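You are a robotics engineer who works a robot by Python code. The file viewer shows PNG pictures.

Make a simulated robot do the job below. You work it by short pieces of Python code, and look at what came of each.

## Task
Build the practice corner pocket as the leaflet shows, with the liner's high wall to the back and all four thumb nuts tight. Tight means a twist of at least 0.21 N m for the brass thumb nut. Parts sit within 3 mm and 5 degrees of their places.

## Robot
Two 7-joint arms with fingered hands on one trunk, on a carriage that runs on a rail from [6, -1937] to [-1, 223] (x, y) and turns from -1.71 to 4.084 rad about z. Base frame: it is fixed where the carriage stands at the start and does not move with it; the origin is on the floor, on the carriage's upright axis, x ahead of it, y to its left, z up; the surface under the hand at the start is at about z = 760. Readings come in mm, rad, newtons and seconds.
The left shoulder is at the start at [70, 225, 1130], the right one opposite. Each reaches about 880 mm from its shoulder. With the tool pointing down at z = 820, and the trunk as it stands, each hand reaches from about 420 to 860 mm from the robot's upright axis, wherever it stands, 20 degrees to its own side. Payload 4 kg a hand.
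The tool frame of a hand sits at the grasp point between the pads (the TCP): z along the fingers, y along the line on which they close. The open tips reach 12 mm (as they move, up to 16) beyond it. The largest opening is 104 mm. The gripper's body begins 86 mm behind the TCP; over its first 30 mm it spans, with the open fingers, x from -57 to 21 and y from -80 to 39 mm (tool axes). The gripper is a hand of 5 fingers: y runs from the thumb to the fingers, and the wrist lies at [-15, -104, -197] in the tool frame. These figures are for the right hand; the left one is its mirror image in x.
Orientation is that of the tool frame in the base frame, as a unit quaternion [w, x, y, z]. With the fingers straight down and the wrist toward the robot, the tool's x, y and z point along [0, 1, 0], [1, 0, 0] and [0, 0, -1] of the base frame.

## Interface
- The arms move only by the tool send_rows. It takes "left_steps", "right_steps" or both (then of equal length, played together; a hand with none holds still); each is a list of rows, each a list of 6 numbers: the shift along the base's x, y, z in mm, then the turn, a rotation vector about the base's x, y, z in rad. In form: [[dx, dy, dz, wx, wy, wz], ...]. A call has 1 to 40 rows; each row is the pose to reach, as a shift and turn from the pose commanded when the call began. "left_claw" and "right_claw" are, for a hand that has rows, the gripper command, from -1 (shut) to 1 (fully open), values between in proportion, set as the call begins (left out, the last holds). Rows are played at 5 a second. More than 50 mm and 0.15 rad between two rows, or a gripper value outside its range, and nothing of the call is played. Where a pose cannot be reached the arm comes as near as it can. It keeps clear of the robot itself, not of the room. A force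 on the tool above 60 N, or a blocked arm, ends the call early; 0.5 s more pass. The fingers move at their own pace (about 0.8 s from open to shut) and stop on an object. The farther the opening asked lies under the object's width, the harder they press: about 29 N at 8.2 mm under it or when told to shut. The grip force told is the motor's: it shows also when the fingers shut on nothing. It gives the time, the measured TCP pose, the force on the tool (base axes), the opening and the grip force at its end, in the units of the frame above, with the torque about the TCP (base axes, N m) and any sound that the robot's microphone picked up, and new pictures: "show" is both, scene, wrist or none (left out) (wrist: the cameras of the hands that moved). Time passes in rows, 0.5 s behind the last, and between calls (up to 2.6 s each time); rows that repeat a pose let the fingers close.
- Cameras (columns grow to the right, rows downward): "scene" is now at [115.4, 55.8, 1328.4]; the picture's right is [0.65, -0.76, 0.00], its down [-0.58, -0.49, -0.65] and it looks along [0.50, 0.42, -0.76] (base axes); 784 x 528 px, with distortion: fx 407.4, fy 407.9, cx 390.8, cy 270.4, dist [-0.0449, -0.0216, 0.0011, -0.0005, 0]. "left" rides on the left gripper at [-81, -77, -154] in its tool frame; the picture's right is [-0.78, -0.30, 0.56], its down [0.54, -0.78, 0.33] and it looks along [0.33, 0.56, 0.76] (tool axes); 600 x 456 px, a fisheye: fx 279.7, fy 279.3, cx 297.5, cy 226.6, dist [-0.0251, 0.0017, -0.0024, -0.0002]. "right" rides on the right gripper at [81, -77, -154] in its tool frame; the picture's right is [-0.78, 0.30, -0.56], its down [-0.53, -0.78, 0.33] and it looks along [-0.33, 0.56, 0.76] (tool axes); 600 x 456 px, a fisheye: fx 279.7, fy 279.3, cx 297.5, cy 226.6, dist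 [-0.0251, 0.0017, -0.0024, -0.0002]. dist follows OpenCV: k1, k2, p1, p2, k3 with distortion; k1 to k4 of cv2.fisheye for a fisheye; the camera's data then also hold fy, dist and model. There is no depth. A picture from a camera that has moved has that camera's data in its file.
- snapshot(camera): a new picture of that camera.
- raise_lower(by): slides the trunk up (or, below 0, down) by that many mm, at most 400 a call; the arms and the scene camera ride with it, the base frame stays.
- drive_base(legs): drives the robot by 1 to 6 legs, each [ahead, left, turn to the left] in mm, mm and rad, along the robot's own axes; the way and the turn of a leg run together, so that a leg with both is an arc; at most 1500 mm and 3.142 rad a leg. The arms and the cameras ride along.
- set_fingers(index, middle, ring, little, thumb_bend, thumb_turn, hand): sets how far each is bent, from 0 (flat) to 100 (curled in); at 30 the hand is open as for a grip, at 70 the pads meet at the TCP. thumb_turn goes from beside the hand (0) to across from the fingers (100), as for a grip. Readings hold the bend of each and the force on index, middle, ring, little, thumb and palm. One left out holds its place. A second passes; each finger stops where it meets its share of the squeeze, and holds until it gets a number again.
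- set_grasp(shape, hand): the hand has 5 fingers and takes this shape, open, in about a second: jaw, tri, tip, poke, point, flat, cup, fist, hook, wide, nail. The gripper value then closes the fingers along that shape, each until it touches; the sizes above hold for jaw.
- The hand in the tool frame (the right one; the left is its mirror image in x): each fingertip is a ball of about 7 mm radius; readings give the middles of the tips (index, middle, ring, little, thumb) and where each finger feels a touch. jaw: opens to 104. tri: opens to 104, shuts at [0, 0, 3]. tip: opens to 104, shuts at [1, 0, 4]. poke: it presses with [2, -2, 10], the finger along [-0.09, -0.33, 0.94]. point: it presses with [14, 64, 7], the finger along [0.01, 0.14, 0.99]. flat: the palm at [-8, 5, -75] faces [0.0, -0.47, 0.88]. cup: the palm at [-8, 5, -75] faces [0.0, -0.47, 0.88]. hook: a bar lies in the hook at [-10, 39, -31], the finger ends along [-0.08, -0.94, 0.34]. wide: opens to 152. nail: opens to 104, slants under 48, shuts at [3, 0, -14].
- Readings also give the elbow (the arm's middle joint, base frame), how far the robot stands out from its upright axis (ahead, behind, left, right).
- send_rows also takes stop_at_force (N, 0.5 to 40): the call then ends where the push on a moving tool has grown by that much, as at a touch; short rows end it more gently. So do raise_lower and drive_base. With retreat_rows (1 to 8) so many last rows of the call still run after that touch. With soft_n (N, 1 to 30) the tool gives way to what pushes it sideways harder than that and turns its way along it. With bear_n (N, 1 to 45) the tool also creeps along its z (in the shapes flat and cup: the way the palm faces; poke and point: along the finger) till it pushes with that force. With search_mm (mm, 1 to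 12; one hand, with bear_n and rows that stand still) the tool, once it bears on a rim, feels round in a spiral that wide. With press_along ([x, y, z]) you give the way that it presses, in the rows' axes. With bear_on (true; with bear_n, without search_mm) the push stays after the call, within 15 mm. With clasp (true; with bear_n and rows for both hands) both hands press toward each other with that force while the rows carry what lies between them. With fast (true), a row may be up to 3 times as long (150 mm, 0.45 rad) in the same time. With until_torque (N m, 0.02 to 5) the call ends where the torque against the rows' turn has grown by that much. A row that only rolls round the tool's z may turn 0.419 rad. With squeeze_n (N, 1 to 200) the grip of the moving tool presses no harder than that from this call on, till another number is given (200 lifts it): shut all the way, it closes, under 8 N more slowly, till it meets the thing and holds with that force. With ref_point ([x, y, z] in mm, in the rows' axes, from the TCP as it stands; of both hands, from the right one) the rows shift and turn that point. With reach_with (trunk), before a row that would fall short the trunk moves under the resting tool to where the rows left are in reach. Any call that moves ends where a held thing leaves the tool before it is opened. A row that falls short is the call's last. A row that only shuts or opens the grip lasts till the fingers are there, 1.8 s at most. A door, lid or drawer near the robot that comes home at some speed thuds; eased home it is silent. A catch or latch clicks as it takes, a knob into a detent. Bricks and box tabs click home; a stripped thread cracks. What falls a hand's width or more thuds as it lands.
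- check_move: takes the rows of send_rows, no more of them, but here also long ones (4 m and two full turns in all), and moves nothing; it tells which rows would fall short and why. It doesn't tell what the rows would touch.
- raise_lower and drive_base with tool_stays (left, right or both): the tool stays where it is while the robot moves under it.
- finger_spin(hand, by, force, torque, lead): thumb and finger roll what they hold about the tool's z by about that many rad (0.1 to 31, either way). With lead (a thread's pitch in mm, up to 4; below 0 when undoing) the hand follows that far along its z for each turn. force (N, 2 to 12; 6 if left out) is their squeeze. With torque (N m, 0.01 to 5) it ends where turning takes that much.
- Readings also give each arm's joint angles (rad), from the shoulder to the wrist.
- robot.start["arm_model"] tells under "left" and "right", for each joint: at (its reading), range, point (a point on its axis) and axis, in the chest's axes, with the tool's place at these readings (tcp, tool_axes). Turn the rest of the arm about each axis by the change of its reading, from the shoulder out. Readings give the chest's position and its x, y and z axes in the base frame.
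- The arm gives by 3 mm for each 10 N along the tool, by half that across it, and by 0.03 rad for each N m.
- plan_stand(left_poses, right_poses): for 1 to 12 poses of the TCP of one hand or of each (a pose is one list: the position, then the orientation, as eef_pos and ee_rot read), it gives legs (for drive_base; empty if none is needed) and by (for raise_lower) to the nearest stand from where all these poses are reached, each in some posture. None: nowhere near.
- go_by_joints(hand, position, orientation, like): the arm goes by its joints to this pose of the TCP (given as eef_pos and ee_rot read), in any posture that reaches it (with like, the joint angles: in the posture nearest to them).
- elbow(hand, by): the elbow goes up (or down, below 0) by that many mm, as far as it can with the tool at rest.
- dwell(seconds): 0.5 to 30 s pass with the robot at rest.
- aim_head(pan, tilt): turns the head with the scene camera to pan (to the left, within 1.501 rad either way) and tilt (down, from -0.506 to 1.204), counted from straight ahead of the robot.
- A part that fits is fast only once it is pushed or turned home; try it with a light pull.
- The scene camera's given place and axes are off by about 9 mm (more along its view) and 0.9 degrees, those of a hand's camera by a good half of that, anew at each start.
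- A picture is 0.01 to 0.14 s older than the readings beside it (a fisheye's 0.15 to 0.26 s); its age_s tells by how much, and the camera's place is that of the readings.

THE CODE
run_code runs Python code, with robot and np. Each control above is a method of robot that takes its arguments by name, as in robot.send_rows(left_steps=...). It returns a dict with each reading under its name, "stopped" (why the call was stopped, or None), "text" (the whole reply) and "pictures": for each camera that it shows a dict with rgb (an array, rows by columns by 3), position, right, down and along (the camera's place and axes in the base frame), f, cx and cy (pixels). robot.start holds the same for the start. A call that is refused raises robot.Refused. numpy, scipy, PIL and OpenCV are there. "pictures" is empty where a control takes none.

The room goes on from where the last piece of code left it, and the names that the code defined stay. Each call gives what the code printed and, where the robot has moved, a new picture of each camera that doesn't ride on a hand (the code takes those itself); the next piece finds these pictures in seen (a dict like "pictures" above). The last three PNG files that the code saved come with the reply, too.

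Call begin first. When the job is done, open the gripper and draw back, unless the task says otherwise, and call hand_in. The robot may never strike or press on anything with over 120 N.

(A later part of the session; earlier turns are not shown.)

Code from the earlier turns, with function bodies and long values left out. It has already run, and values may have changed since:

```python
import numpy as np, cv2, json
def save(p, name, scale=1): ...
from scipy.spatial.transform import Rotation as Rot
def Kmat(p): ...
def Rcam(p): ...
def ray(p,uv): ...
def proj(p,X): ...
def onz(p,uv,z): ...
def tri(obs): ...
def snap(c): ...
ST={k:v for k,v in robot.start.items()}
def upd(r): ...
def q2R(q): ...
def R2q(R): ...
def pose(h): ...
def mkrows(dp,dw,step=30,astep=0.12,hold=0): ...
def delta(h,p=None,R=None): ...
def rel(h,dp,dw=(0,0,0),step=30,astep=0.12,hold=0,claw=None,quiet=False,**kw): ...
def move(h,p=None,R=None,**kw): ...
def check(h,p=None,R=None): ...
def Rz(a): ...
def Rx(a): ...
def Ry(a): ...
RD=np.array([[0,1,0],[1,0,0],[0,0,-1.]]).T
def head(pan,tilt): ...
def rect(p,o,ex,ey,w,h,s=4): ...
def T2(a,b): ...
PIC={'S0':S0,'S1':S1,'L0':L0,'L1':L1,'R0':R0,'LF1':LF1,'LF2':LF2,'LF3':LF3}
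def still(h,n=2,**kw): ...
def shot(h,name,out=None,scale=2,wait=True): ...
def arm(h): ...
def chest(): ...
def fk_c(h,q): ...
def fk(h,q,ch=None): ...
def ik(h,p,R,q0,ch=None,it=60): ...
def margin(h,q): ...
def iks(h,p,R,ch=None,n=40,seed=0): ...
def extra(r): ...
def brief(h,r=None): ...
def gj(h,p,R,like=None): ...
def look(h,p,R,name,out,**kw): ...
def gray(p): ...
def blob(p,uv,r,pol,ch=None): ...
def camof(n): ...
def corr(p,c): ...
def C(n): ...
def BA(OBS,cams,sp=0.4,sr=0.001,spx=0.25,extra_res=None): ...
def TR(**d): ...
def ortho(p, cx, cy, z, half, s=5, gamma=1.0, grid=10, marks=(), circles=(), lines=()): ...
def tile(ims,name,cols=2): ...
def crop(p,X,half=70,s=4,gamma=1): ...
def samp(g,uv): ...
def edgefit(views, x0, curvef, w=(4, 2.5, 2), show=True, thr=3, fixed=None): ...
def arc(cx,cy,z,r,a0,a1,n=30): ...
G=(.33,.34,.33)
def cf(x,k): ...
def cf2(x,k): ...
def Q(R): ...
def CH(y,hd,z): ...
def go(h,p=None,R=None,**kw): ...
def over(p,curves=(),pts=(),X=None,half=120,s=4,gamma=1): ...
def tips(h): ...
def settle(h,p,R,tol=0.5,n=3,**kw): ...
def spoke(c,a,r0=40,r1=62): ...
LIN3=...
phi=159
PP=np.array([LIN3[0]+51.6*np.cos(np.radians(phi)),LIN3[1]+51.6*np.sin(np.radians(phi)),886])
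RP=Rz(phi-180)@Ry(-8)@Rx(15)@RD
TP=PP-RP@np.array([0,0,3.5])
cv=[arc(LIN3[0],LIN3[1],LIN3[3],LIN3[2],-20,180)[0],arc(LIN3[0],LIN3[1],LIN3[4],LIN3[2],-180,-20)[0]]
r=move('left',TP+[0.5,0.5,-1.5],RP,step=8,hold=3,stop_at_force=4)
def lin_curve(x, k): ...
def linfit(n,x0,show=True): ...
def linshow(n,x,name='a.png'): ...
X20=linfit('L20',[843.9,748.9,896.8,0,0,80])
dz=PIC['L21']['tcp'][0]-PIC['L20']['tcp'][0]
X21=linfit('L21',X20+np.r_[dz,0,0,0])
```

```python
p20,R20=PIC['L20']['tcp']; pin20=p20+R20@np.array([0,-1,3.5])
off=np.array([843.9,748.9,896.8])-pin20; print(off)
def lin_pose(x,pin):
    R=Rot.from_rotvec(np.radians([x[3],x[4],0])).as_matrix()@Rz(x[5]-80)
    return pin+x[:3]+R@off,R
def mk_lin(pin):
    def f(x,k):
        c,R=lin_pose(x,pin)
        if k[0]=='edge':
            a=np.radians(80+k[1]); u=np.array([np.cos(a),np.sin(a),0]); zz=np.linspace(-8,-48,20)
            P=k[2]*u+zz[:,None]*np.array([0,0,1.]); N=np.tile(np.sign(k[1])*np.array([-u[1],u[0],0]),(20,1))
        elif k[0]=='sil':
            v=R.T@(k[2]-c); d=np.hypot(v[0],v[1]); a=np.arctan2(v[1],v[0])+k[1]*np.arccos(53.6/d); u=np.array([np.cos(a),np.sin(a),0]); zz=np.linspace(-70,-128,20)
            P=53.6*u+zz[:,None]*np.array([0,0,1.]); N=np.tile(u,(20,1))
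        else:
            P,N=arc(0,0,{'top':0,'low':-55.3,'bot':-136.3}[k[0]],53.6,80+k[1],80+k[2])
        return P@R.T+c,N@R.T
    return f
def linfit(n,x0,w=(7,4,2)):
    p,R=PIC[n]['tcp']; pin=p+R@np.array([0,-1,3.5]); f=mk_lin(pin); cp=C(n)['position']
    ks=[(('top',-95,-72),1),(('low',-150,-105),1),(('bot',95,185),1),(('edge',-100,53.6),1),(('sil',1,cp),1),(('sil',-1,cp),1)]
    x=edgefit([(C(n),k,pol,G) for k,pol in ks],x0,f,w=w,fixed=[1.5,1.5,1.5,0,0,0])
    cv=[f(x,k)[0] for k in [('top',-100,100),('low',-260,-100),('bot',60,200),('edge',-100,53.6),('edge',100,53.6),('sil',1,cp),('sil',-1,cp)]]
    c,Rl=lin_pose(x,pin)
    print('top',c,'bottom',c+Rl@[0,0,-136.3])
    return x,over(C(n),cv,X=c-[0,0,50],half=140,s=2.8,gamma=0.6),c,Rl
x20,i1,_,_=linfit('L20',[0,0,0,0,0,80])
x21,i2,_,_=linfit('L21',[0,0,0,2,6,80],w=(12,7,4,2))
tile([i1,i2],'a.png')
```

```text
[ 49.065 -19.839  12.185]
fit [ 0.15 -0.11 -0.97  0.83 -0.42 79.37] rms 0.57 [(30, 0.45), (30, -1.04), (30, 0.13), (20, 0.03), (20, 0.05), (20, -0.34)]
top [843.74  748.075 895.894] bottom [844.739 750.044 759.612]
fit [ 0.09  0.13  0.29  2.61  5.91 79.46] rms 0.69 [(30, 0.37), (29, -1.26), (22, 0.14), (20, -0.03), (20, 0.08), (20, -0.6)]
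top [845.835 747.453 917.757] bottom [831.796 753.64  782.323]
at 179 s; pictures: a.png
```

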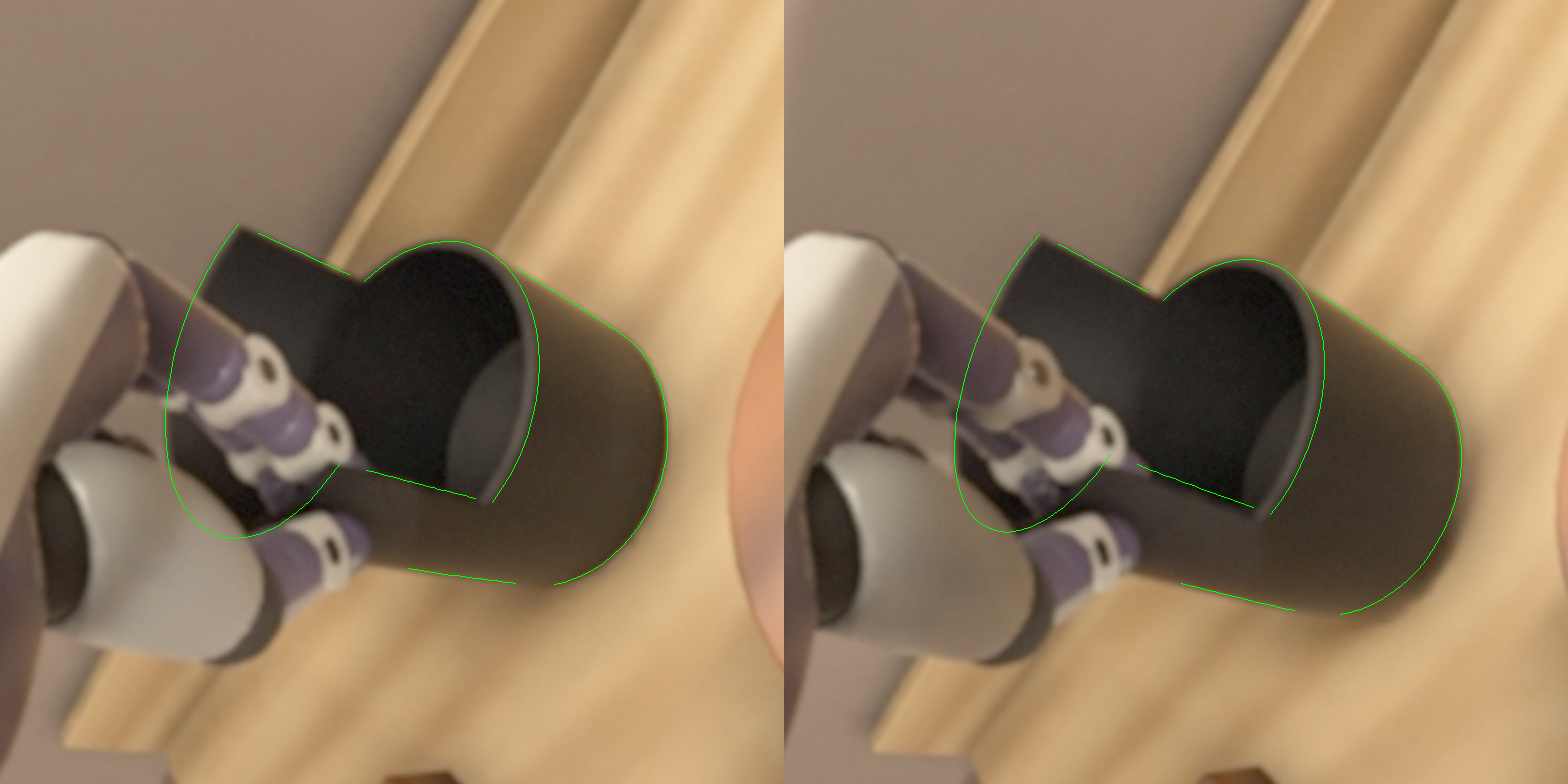

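```python
def obj_in_tool(n,c,Ro):
    p,R=PIC[n]['tcp']; return R.T@(c-p),R.T@Ro
def tool_for(oc,oR,c,Ro):
    R=Ro@oR.T; return c-R@oc,R
bias=np.array([0.15,-0.11,-0.97,0.83,-0.42,-0.63])
def lin_now(n,x0,w=(7,4,2)):
    x,im,c,Rl=linfit(n,x0,w); p,R=PIC[n]['tcp']; c,Rl=lin_pose(x-bias,p+R@np.array([0,-1,3.5]))
    print('corrected top',c,'bottom',c+Rl@[0,0,-136.3],'x',x-bias); return x,im,c,Rl
x21,_,c,Rl=lin_now('L21',x21); oc,oR=obj_in_tool('L21',c,Rl)
p,R=tool_for(oc,oR,np.array([835,745,1075.]),np.eye(3)); go('left',p,R,step=15,astep=0.03)
p,R=tool_for(oc,oR,np.array([651,638,1070.]),Rz(-33.9)); go('left',p,R,step=15,astep=0.05,hold=3)
shot('left','L22'); brief('left')
x22,im,c,Rl=lin_now('L22',[0,0,0,0.8,-0.4,45.5],w=(10,6,3,2)); im.save('a.png')
```

```text
fit [ 0.26  0.24  0.38  2.58  5.99 79.41] rms 0.7 [(30, 0.45), (29, -1.24), (21, 0.1), (20, -0.05), (20, 0.06), (20, -0.77)]
top [846.005 747.523 917.792] bottom [831.782 753.64  782.374]
corrected top [846.139 748.305 918.688] bottom [830.92  752.452 783.304] x [ 0.115  0.345  1.351  1.747  6.412 80.042]
left t 181.5 stop None pos [785.7, 762.9, 1063.1] q [0.026, 0.8, 0.572, 0.182] F [0.1, 0.1, -1.8] T [0.01, 0.09, -0.02] w 0.1 gf 29.1 ff [16.5, 15.5, 0.0, 0.1, 29.2, 0.0]
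  >> left_touch: [[-9.6, 0.0, 2.6], [11.2, 2.7, 3.0], -, -, [0.0, -3.3, 3.8]] | left joints allow a turn about the tool's z of: [0.349, -2.443]
  elbow [348.9, 672.7, 1129.5] q [1.789, 1.67, -1.321, 0.866, 1.609, -1.04, -0.768] chest [0.0, 222.5, 1125.2]
left t 184.8 stop None pos [620.1, 682.6, 1059.8] q [0.079, 0.932, 0.312, 0.168] F [-0.6, -0.3, -0.8] T [0.08, 0.02, -0.01] w 0.1 gf 29.0 ff [16.1, 12.8, 0.1, 0.0, 26.6, 0.0]
  >> left_touch: [[-9.5, 0.6, 2.9], [11.5, 3.3, 3.4], -, -, [0.0, -4.2, 3.7]] | left joints allow a turn about the tool's z of: [1.047, -3.84]
  elbow [229.6, 707.1, 1072.1] q [2.019, 2.077, -1.407, 1.417, 1.923, -1.41, -1.096] chest [0.3, 221.3, 1133.4]
left t 185.4 stop None pos [620.1, 682.6, 1059.9] q [0.079, 0.932, 0.312, 0.168] F [0.8, -0.5, -1.3] T [0.04, 0.06, 0.01] w 0.1 gf 28.9 ff [16.0, 12.8, 0.0, 0.0, 26.6, 0.0]
  >> left_touch: [[-9.3, 1.2, 2.9], [10.9, 2.9, 2.3], -, -, [0.4, -4.0, 3.9]]
fit [ 0.44 -0.11 -0.49 -0.18 -1.29 47.57] rms 0.81 [(30, 0.51), (27, -1.03), (20, 0.18), (20, 0.02), (20, 0.14), (19, -1.22)]
top [ 651.75   640.12  1068.907] bottom [654.821 639.693 932.643]
corrected top [ 652.161  640.757 1070.276] bottom [654.233 638.356 934.013] x [ 0.293  0.001  0.478 -1.009 -0.871 48.205]
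at 185 s; pictures: scene, a.png
```

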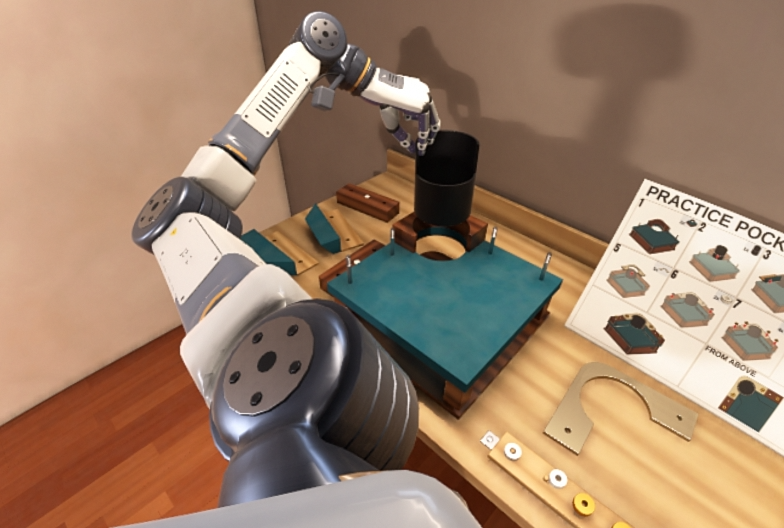

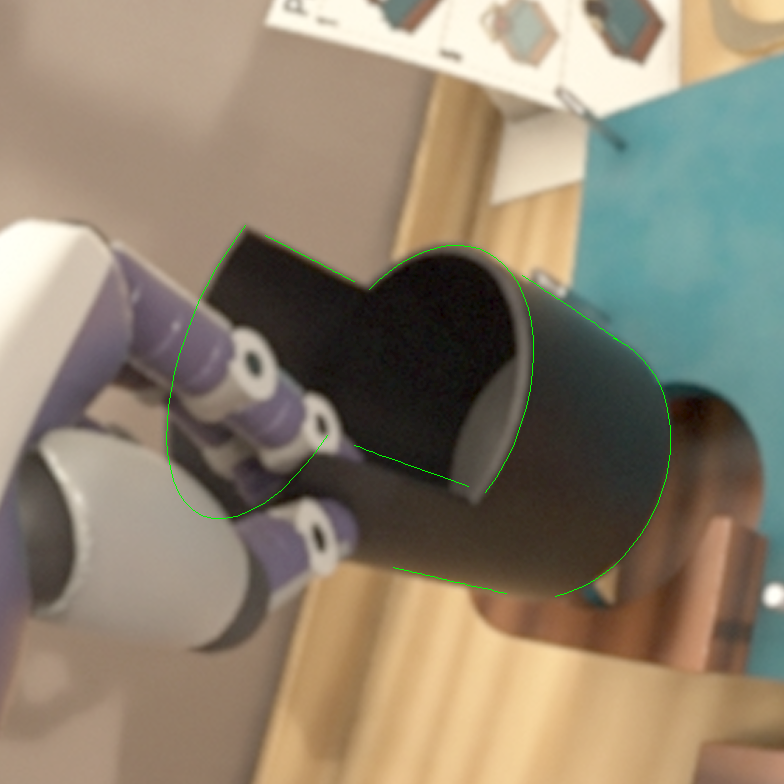

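```python
oc,oR=obj_in_tool('L22',c,Rl)
p,R=tool_for(oc,oR,np.array([651,638,1042.]),Rz(-33.9)); move('left',p,R,step=8,astep=0.02,hold=3,stop_at_force=2.5)
shot('left','L23'); sc=shot('scene','S4')
x23,im,c,Rl=lin_now('L23',[0,0,0,0.8,-0.4,45.5],w=(6,3,2))
hv=[arc(651,638,900.6,56,-74,166)[0],arc(651,638,858,56,166,286)[0]]
tile([over(C('L23'),hv,X=[651,638,900],half=70,s=5.6,gamma=0.7),crop(sc,[651,638,935],56,7,0.7)],'a.png'); arm('left')
```

```text
left t 187.2 stop None pos [621.2, 678.3, 1034.0] q [0.072, 0.939, 0.296, 0.163] F [0.0, -0.5, -0.8] T [0.05, 0.04, 0.04] w 0.1 gf 29.6 ff [17.7, 14.0, 0.0, 0.0, 29.0, 0.0]
  >> left_touch: [[-10.0, -0.5, 2.5], [11.1, 2.5, 2.9], -, -, [0.1, -3.5, 4.0]] | left joints allow a turn about the tool's z of: [1.222, -3.84]
fit [ 2.13  1.17 -0.08  1.17  1.02 43.65] rms 0.71 [(30, 0.38), (30, -0.88), (20, -0.07), (20, -0.01), (20, 0.24), (19, -0.16)]
top [ 651.979  634.861 1041.182] bottom [649.55  637.639 904.932]
corrected top [ 652.412  635.444 1042.591] bottom [648.984 636.247 906.337] x [ 1.976  1.285  0.895  0.338  1.441 44.283]
  elbow [223.6, 706.3, 1068.9] q [2.026, 2.093, -1.478, 1.421, 1.943, -1.388, -1.154] chest [0.2, 221.2, 1133.4]
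at 188 s; pictures: scene, a.png
```

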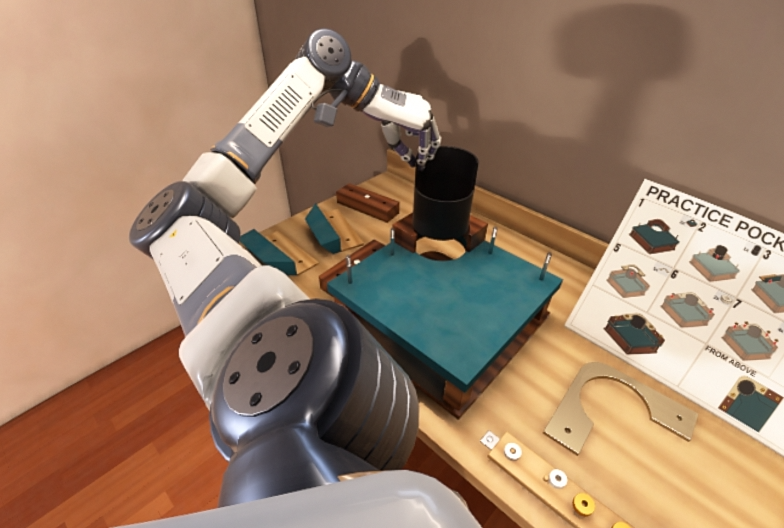

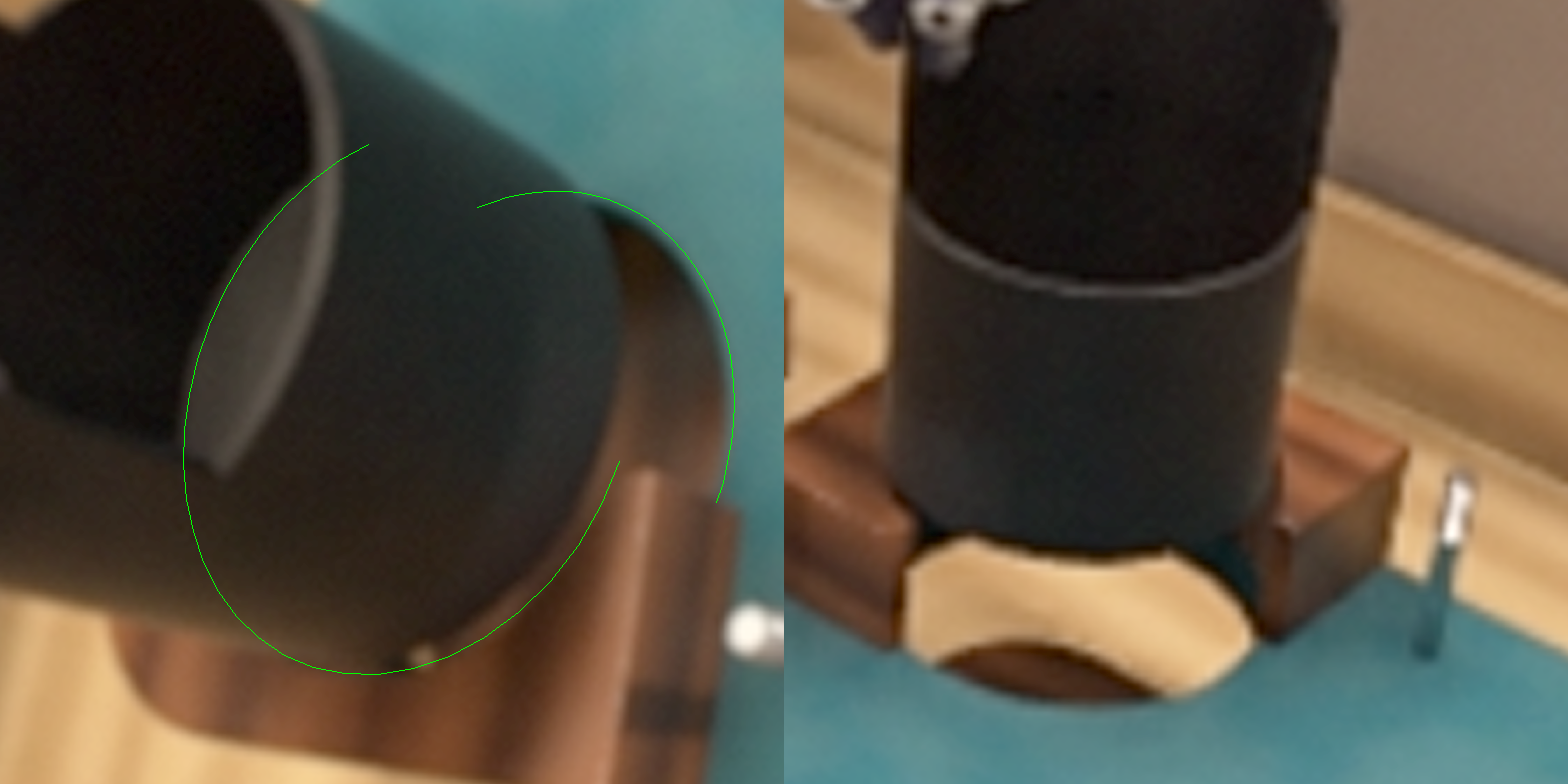

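```python
r=rel('left',[0.5,1,-30],step=3,hold=2,stop_at_force=2.5)
shot('left','L24'); brief('left'); print(ST['left_mean force']); sc=shot('scene','S4')
tile([over(C('L24'),hv,X=[651,638,900],half=70,s=5.6,gamma=0.7),crop(sc,[651,638,935],56,7,0.7)],'a.png'); arm('left')
```

```text
left t 190.6 stop None pos [621.6, 680.0, 1004.3] q [0.073, 0.938, 0.295, 0.164] F [0.3, -0.4, -0.5] T [0.04, -0.01, 0.04] w 0.1 gf 28.7 ff [18.8, 12.8, 0.0, 0.0, 29.1, 0.0]
  >> left_touch: [[-8.9, 0.1, 3.6], [10.8, 1.6, 2.8], -, -, [-0.5, -3.8, 4.2]] | left joints allow a turn about the tool's z of: [2.094, -3.665]
left t 191.2 stop None pos [621.6, 680.2, 1004.3] q [0.073, 0.939, 0.295, 0.163] F [-0.5, 0.4, -0.8] T [0.04, -0.02, 0.04] w 0.1 gf 28.2 ff [18.8, 12.7, 0.0, 0.1, 29.0, 0.0]
  >> left_touch: [[-8.7, 0.0, 3.0], [11.4, 2.5, 2.8], -, -, [0.2, -4.7, 3.4]]
[0.61, -0.3, -1.53]
  elbow [216.3, 702.6, 1061.4] q [2.044, 2.122, -1.566, 1.428, 1.957, -1.328, -1.204] chest [0.2, 221.2, 1133.4]
at 191 s; pictures: scene, a.png
```

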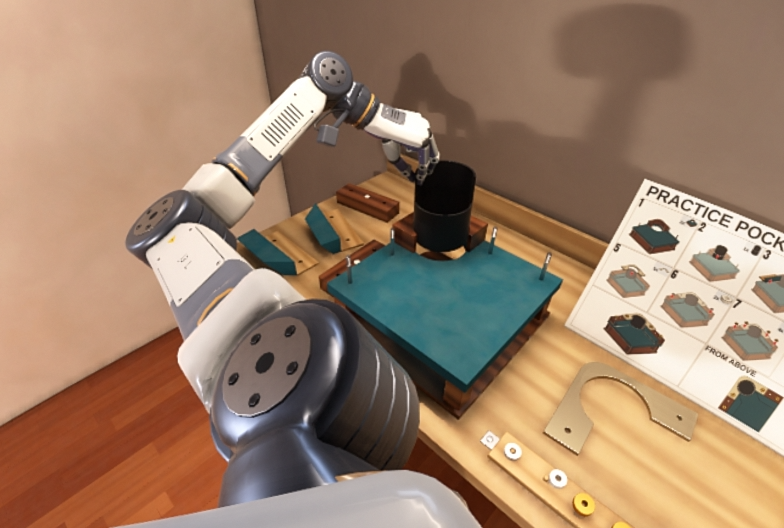

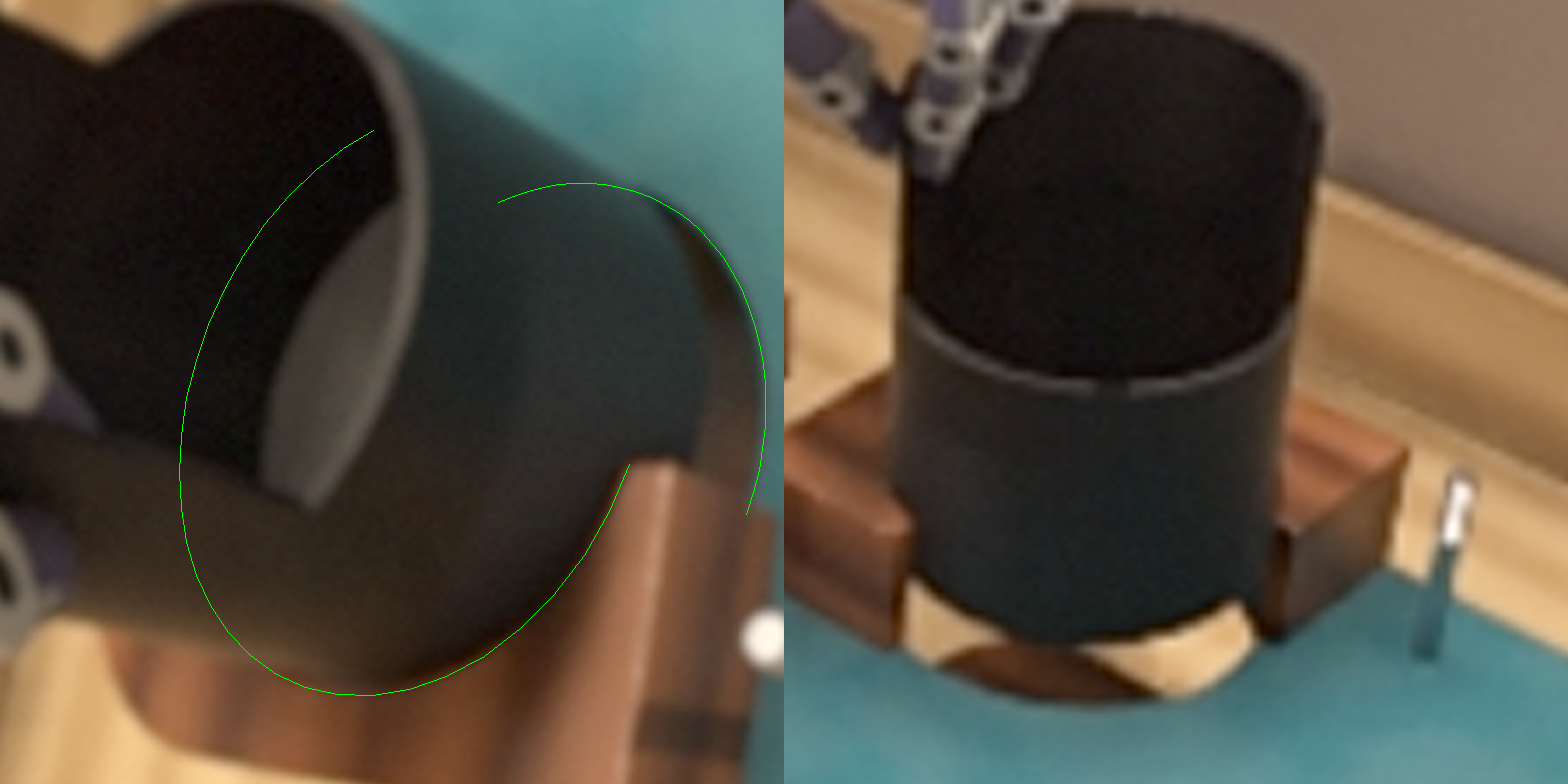

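```python
r=rel('left',[0,0,-82],step=4,hold=2,stop_at_force=3)
shot('left','L25'); brief('left'); print(ST['left_mean force']); sc=shot('scene','S4'); print(tips('left'))
p,R=pose('left'); pin=p+R@np.array([0,-1,3.5]); c,Rl=lin_pose(np.array([0,0,0,0,0,46.1]),pin); print(c)
cl=[(651,638,56),(651,638,53.6)]; ls=[spoke([651,638],46.1-100),spoke([651,638],46.1+100)]
tile([ortho(C('L25'),651,638,c[2],75,5,0.5,circles=cl,lines=ls),ortho(C('L25'),651,638,c[2]-55.3,75,5,0.5,circles=cl,lines=ls),crop(sc,[651,638,935],56,6.5,0.7),crop(C('L25'),c-[0,0,30],130,2.8,0.6)],'a.png'); arm('left')
```

```text
left t 192.8 stop stopped in row 6 (left hand): the force on the tool changed by as much as was asked; the commanded pose now lies on the row's line, as far along as the tool got pos [622.2, 679.7, 989.6] q [0.073, 0.939, 0.295, 0.163] F [1.4, 0.0, -3.2] T [0.01, 0.01, 0.02] w 0.1 gf 28.8 ff [17.2, 10.5, 0.0, 0.1, 26.1, 0.1]
  >> left_touch: [[-9.9, 0.2, 2.4], [9.1, 2.2, 2.2], -, -, [-1.0, -3.8, 4.2]] | left joints allow a turn about the tool's z of: [2.094, -3.665] | stopped in row 6 (left hand): the force on the tool changed by as much as was asked; the commanded pose now lies on the row's line, as far along as the tool got
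left t 193.4 stop None pos [622.3, 679.9, 989.6] q [0.073, 0.939, 0.295, 0.163] F [2.0, -1.9, -3.1] T [0.04, 0.01, 0.05] w 0.1 gf 29.0 ff [17.2, 10.4, 0.0, 0.0, 26.1, 0.1]
  >> left_touch: [[-9.0, 0.0, 2.4], [8.7, 2.3, 3.6], -, -, [-0.8, -4.4, 3.8]]
[1.08, -1.06, -2.51]
[[ 618.54   671.675  985.247]
 [ 633.592  679.802  989.327]
 [ 616.117  700.364 1056.789]
 [ 623.283  708.921 1064.854]
 [ 618.256  687.33   984.03 ]]
[652.651 636.74  998.275]
  elbow [209.9, 705.3, 1055.9] q [2.051, 2.136, -1.6, 1.433, 1.962, -1.302, -1.223] chest [0.5, 221.2, 1133.4]
at 193 s; pictures: scene, a.png
```

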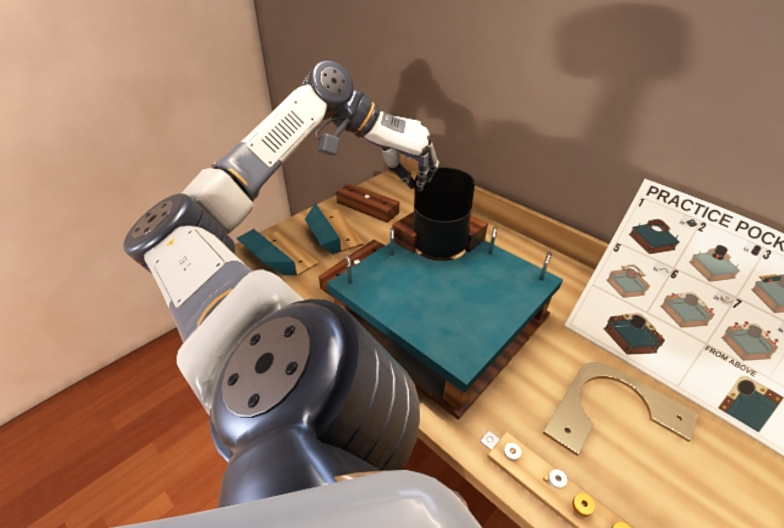

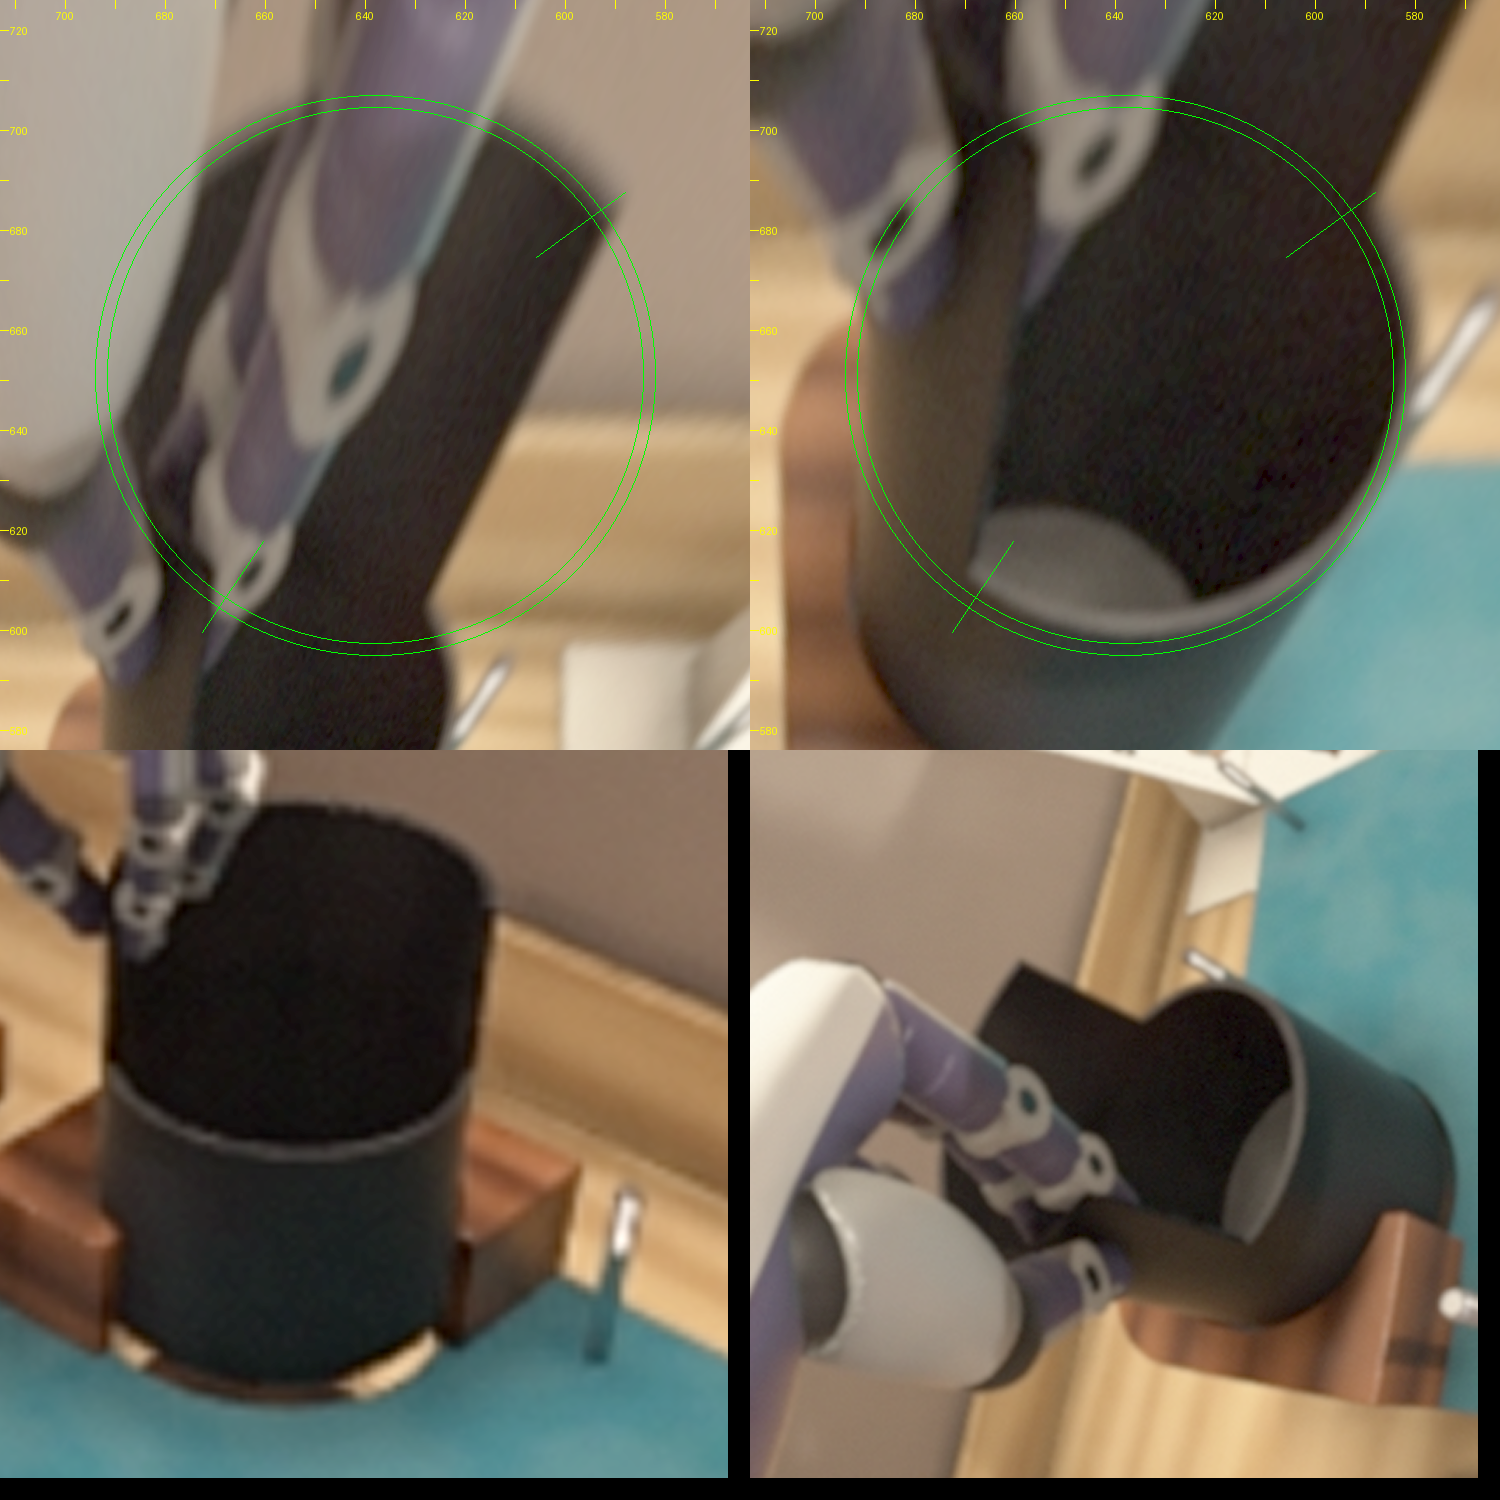

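```python
r=rel('left',[0,0,-24],step=3,hold=2,stop_at_force=5,soft_n=2); print(ST.get('left_mean force'))
if not r['stopped']:
    r=rel('left',[0,0,-44],step=4,hold=2,stop_at_force=5,soft_n=2); print(ST.get('left_mean force'))
shot('left','L25'); brief('left'); print(ST['left_mean force']); sc=shot('scene','S4'); print(tips('left'))
p,R=pose('left'); pin=p+R@np.array([0,-1,3.5]); c,Rl=lin_pose(np.array([0,0,0,0,0,46.1]),pin); print(c)
tile([ortho(C('L25'),651,638,c[2],75,5,0.5,circles=cl,lines=ls),ortho(C('L25'),651,638,c[2]-55.3,75,5,0.5,circles=cl,lines=ls),crop(sc,[651,638,935],56,6.5,0.7),crop(C('L25'),c-[0,0,30],130,2.8,0.6)],'a.png'); arm('left')
```

```text
left t 195.7 stop None pos [621.7, 680.4, 968.3] q [0.073, 0.939, 0.295, 0.163] F [1.4, -0.5, -0.9] T [0.02, 0.0, 0.04] w 0.1 gf 29.0 ff [15.2, 12.6, 0.0, 0.0, 26.8, 0.1]
  >> left_touch: [[-8.6, 1.7, 3.9], [9.7, 2.0, 3.5], -, -, [0.4, -3.1, 3.5]] | left joints allow a turn about the tool's z of: [2.094, -3.665]
[1.13, -0.96, -1.3]
left t 198.4 stop None pos [620.8, 680.5, 923.0] q [0.073, 0.938, 0.296, 0.163] F [0.9, 0.2, -2.1] T [0.05, 0.01, 0.01] w 0.1 gf 29.5 ff [15.7, 12.7, 0.0, 0.0, 27.3, 0.0]
  >> left_touch: [[-8.4, 1.2, 3.9], [8.0, 3.2, 3.0], -, -, [0.5, -3.4, 3.2]] | left joints allow a turn about the tool's z of: [2.094, -0.873]
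[1.3, -0.92, -1.45]
left t 199.1 stop None pos [620.8, 680.5, 923.1] q [0.073, 0.938, 0.296, 0.163] F [0.7, -0.4, -1.4] T [0.05, -0.01, 0.03] w 0.1 gf 28.8 ff [15.9, 12.8, 0.0, 0.0, 27.2, 0.0]
  >> left_touch: [[-9.2, 1.1, 3.4], [9.1, 3.0, 3.5], -, -, [-0.3, -3.0, 3.0]]
[0.88, -0.6, -1.07]
[[617.58  670.682 918.051]
 [630.623 680.023 923.474]
 [614.555 700.98  990.278]
 [621.698 709.559 998.341]
 [617.79  686.249 920.02 ]]
[651.15  637.34  931.774]
  elbow [202.3, 700.1, 1036.4] q [2.103, 2.187, -1.787, 1.424, 1.983, -1.192, -1.337] chest [0.3, 221.1, 1133.4]
at 199 s; pictures: scene, a.png
```

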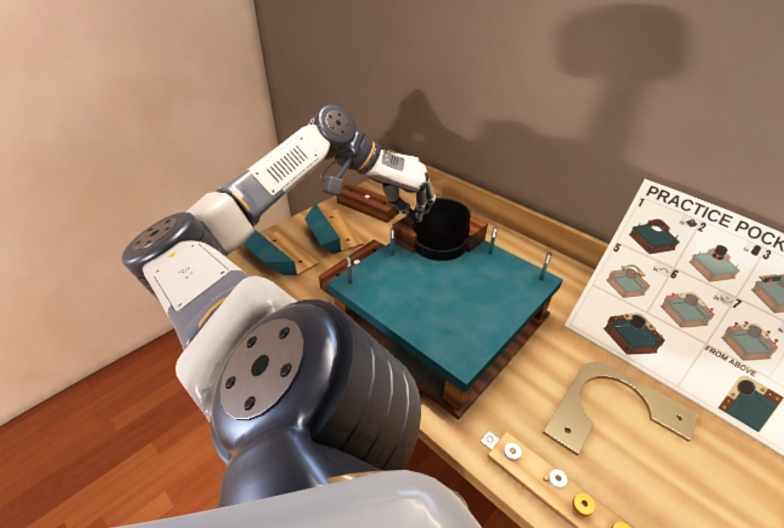

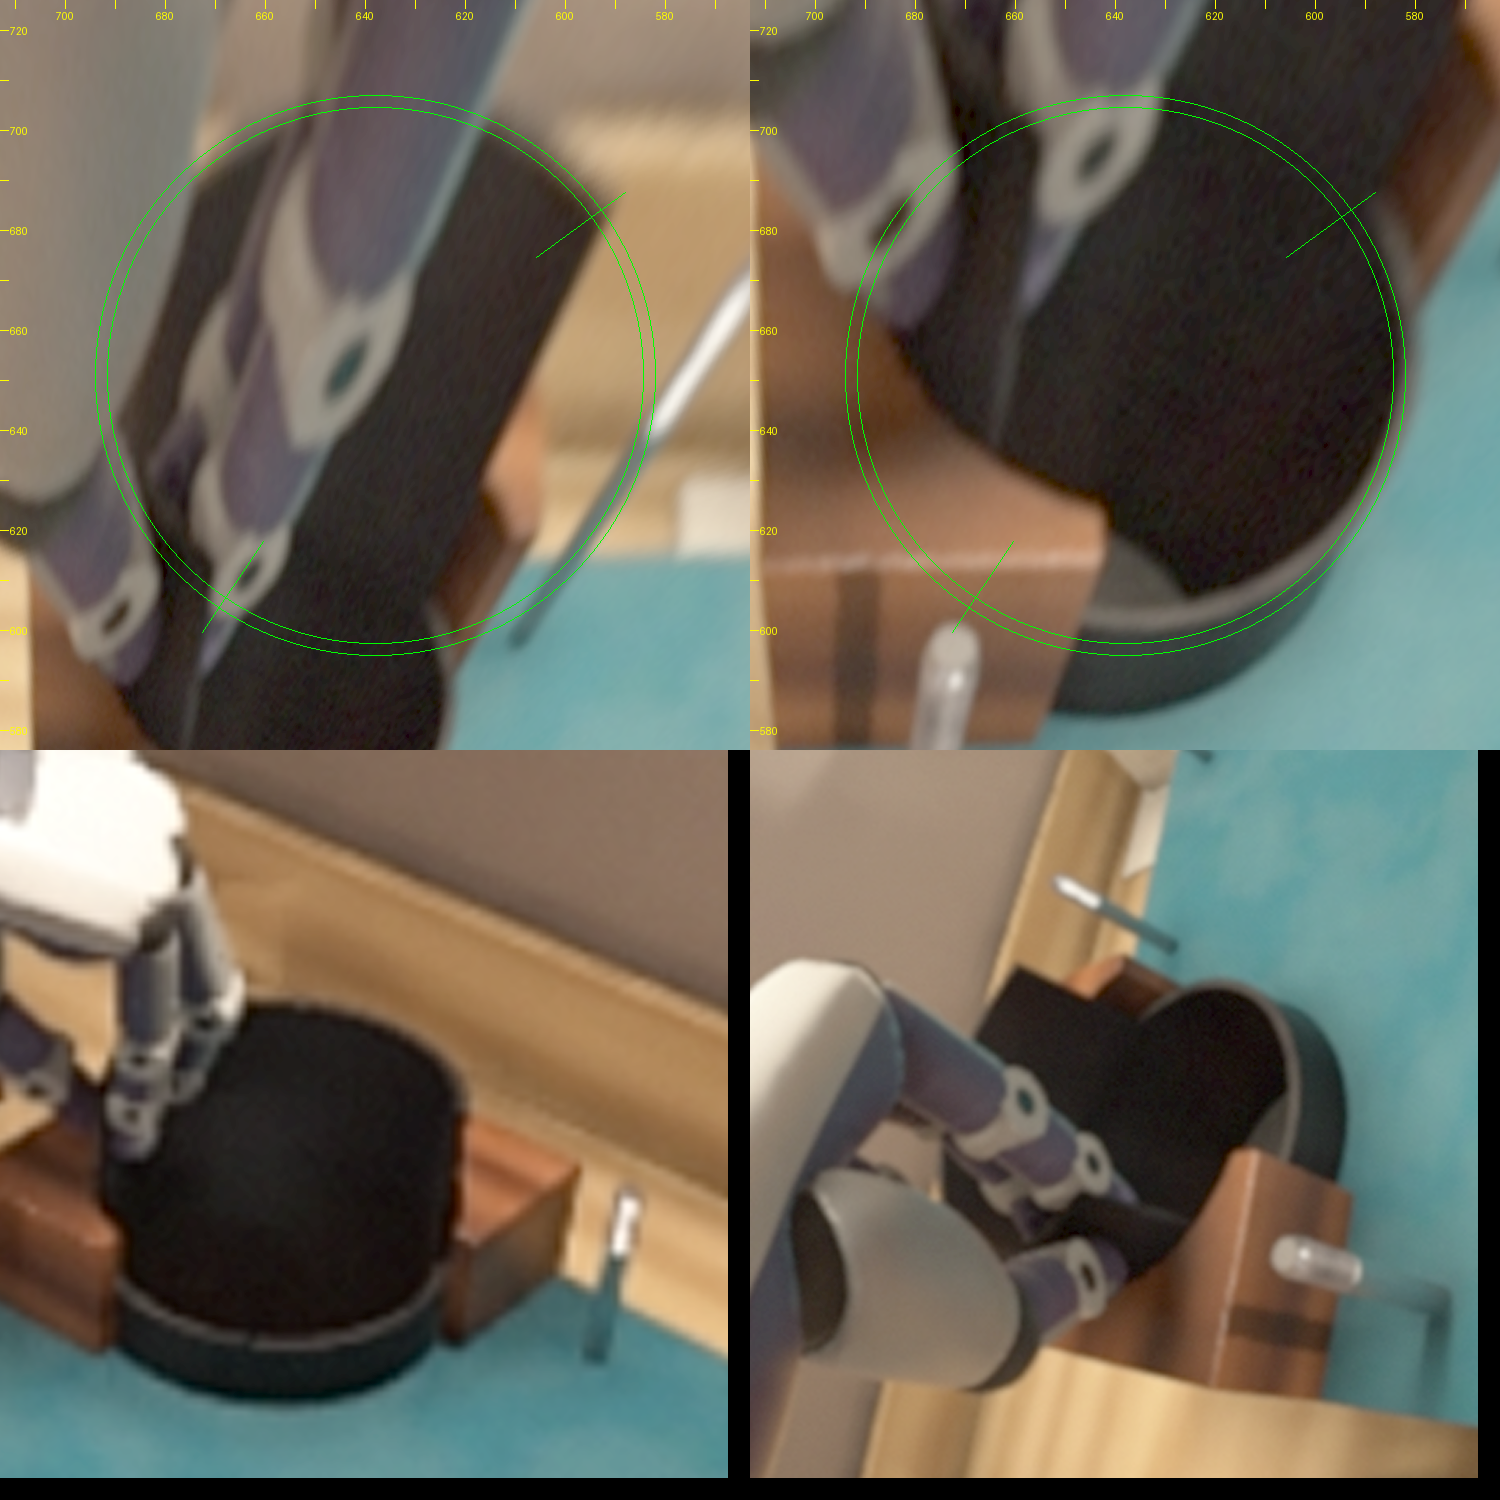

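```python
r=rel('left',[0.7,-0.7,-14],step=2,hold=2,stop_at_force=3); print(ST.get('left_mean force')); print(tips('left'))
```

```text
left t 201.0 stop stopped in row 7 (left hand): the force on the tool changed by as much as was asked; the commanded pose now lies on the row's line, as far along as the tool got pos [622.2, 679.8, 915.8] q [0.072, 0.938, 0.295, 0.164] F [0.2, -0.5, 0.5] T [0.02, 0.02, 0.06] w 0.1 gf 28.6 ff [15.8, 13.1, 0.0, 0.0, 30.2, 0.0]
  >> left_touch: [[-8.5, 1.8, 3.7], [9.5, 3.5, 3.5], -, -, [0.4, -3.2, 4.7]] | left joints allow a turn about the tool's z of: [2.094, -0.873] | stopped in row 7 (left hand): the force on the tool changed by as much as was asked; the commanded pose now lies on the row's line, as far along as the tool got
[0.88, -0.6, -1.07]
[[618.974 670.001 910.719]
 [632.981 677.878 915.001]
 [615.887 700.101 983.026]
 [623.031 708.647 991.123]
 [619.203 685.562 912.731]]
at 201 s; pictures: scene
```

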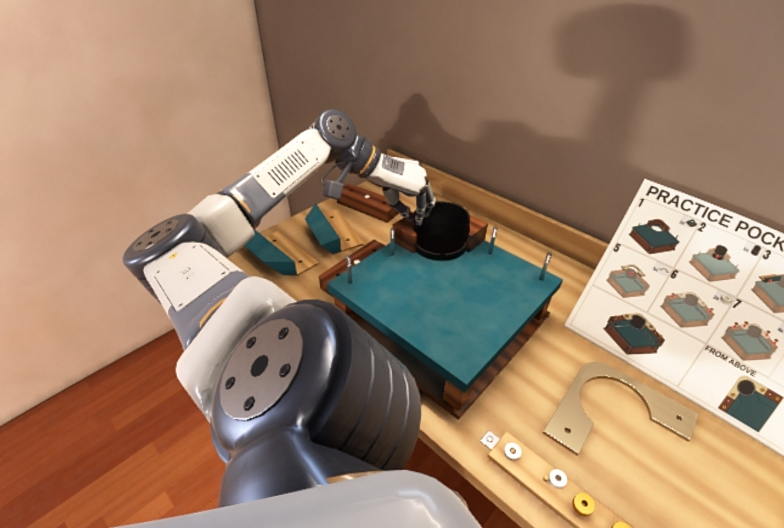

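```python
rel('left',[0,0,1],quiet=True)
for sq in [10,4,2,1]:
    r=still('left',6,squeeze_n=sq,left_claw=-1); brief('left'); print(ST.get('left_mean force'))
    if r['stopped'] or sum(ST['left_finger forces'])<0.6: break
sc=shot('scene','S4'); shot('left','L26')
tile([crop(sc,[651,638,935],56,6.5,0.7),crop(C('L26'),c-[0,0,30],130,2.8,0.6)],'a.png')
```

```text
left t 202.7 stop None pos [622.7, 680.5, 916.9] q [0.073, 0.939, 0.295, 0.163] F [0.4, -1.4, -0.6] T [0.01, 0.01, 0.01] w 0.2 gf 10.3 ff [8.0, 6.1, 0.0, 0.1, 12.9, 0.0]
  >> left_touch: [[-10.3, 0.8, 4.1], [11.3, 2.6, 3.5], -, -, [0.2, -4.2, 4.3]] | left joints allow a turn about the tool's z of: [2.094, -0.873]
[0.82, -0.53, -0.75]
left t 204.1 stop None pos [622.5, 680.2, 917.7] q [0.072, 0.938, 0.296, 0.165] F [1.1, -1.4, 0.4] T [0.07, 0.04, 0.02] w 0.1 gf 4.0 ff [4.8, 2.0, 0.1, 0.0, 8.2, 0.0]
  >> left_touch: [[-8.7, 0.7, 2.3], [10.0, 3.2, 4.0], -, -, [-0.8, -6.0, 7.0]] | left joints allow a turn about the tool's z of: [2.094, -0.873]
[0.62, -1.16, 0.15]
left t 205.5 stop None pos [622.6, 680.1, 917.3] q [0.073, 0.939, 0.295, 0.164] F [1.1, -0.9, 0.8] T [0.04, 0.01, 0.04] w 1.9 gf 2.1 ff [2.9, 1.6, 0.0, 0.0, 5.2, 0.0]
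  >> left_touch: [[-9.9, 0.8, 2.2], [10.9, 2.7, 3.8], -, -, [-1.2, -6.9, 7.5]] | left joints allow a turn about the tool's z of: [2.094, -0.873]
[1.01, -1.12, 1.13]
left t 206.7 stop None pos [622.6, 680.0, 917.6] q [0.073, 0.939, 0.295, 0.164] F [1.9, -0.7, 1.4] T [0.02, -0.01, 0.01] w 1.1 gf 1.4 ff [2.6, 1.4, 0.1, 0.0, 5.1, 0.1]
  >> left_touch: [[-9.3, 1.6, 3.6], [10.6, 3.0, 3.6], -, -, [-0.6, -6.9, 8.6]] | left joints allow a turn about the tool's z of: [2.094, -0.873]
[0.96, -1.5, 0.68]
at 207 s; pictures: scene, a.png
```

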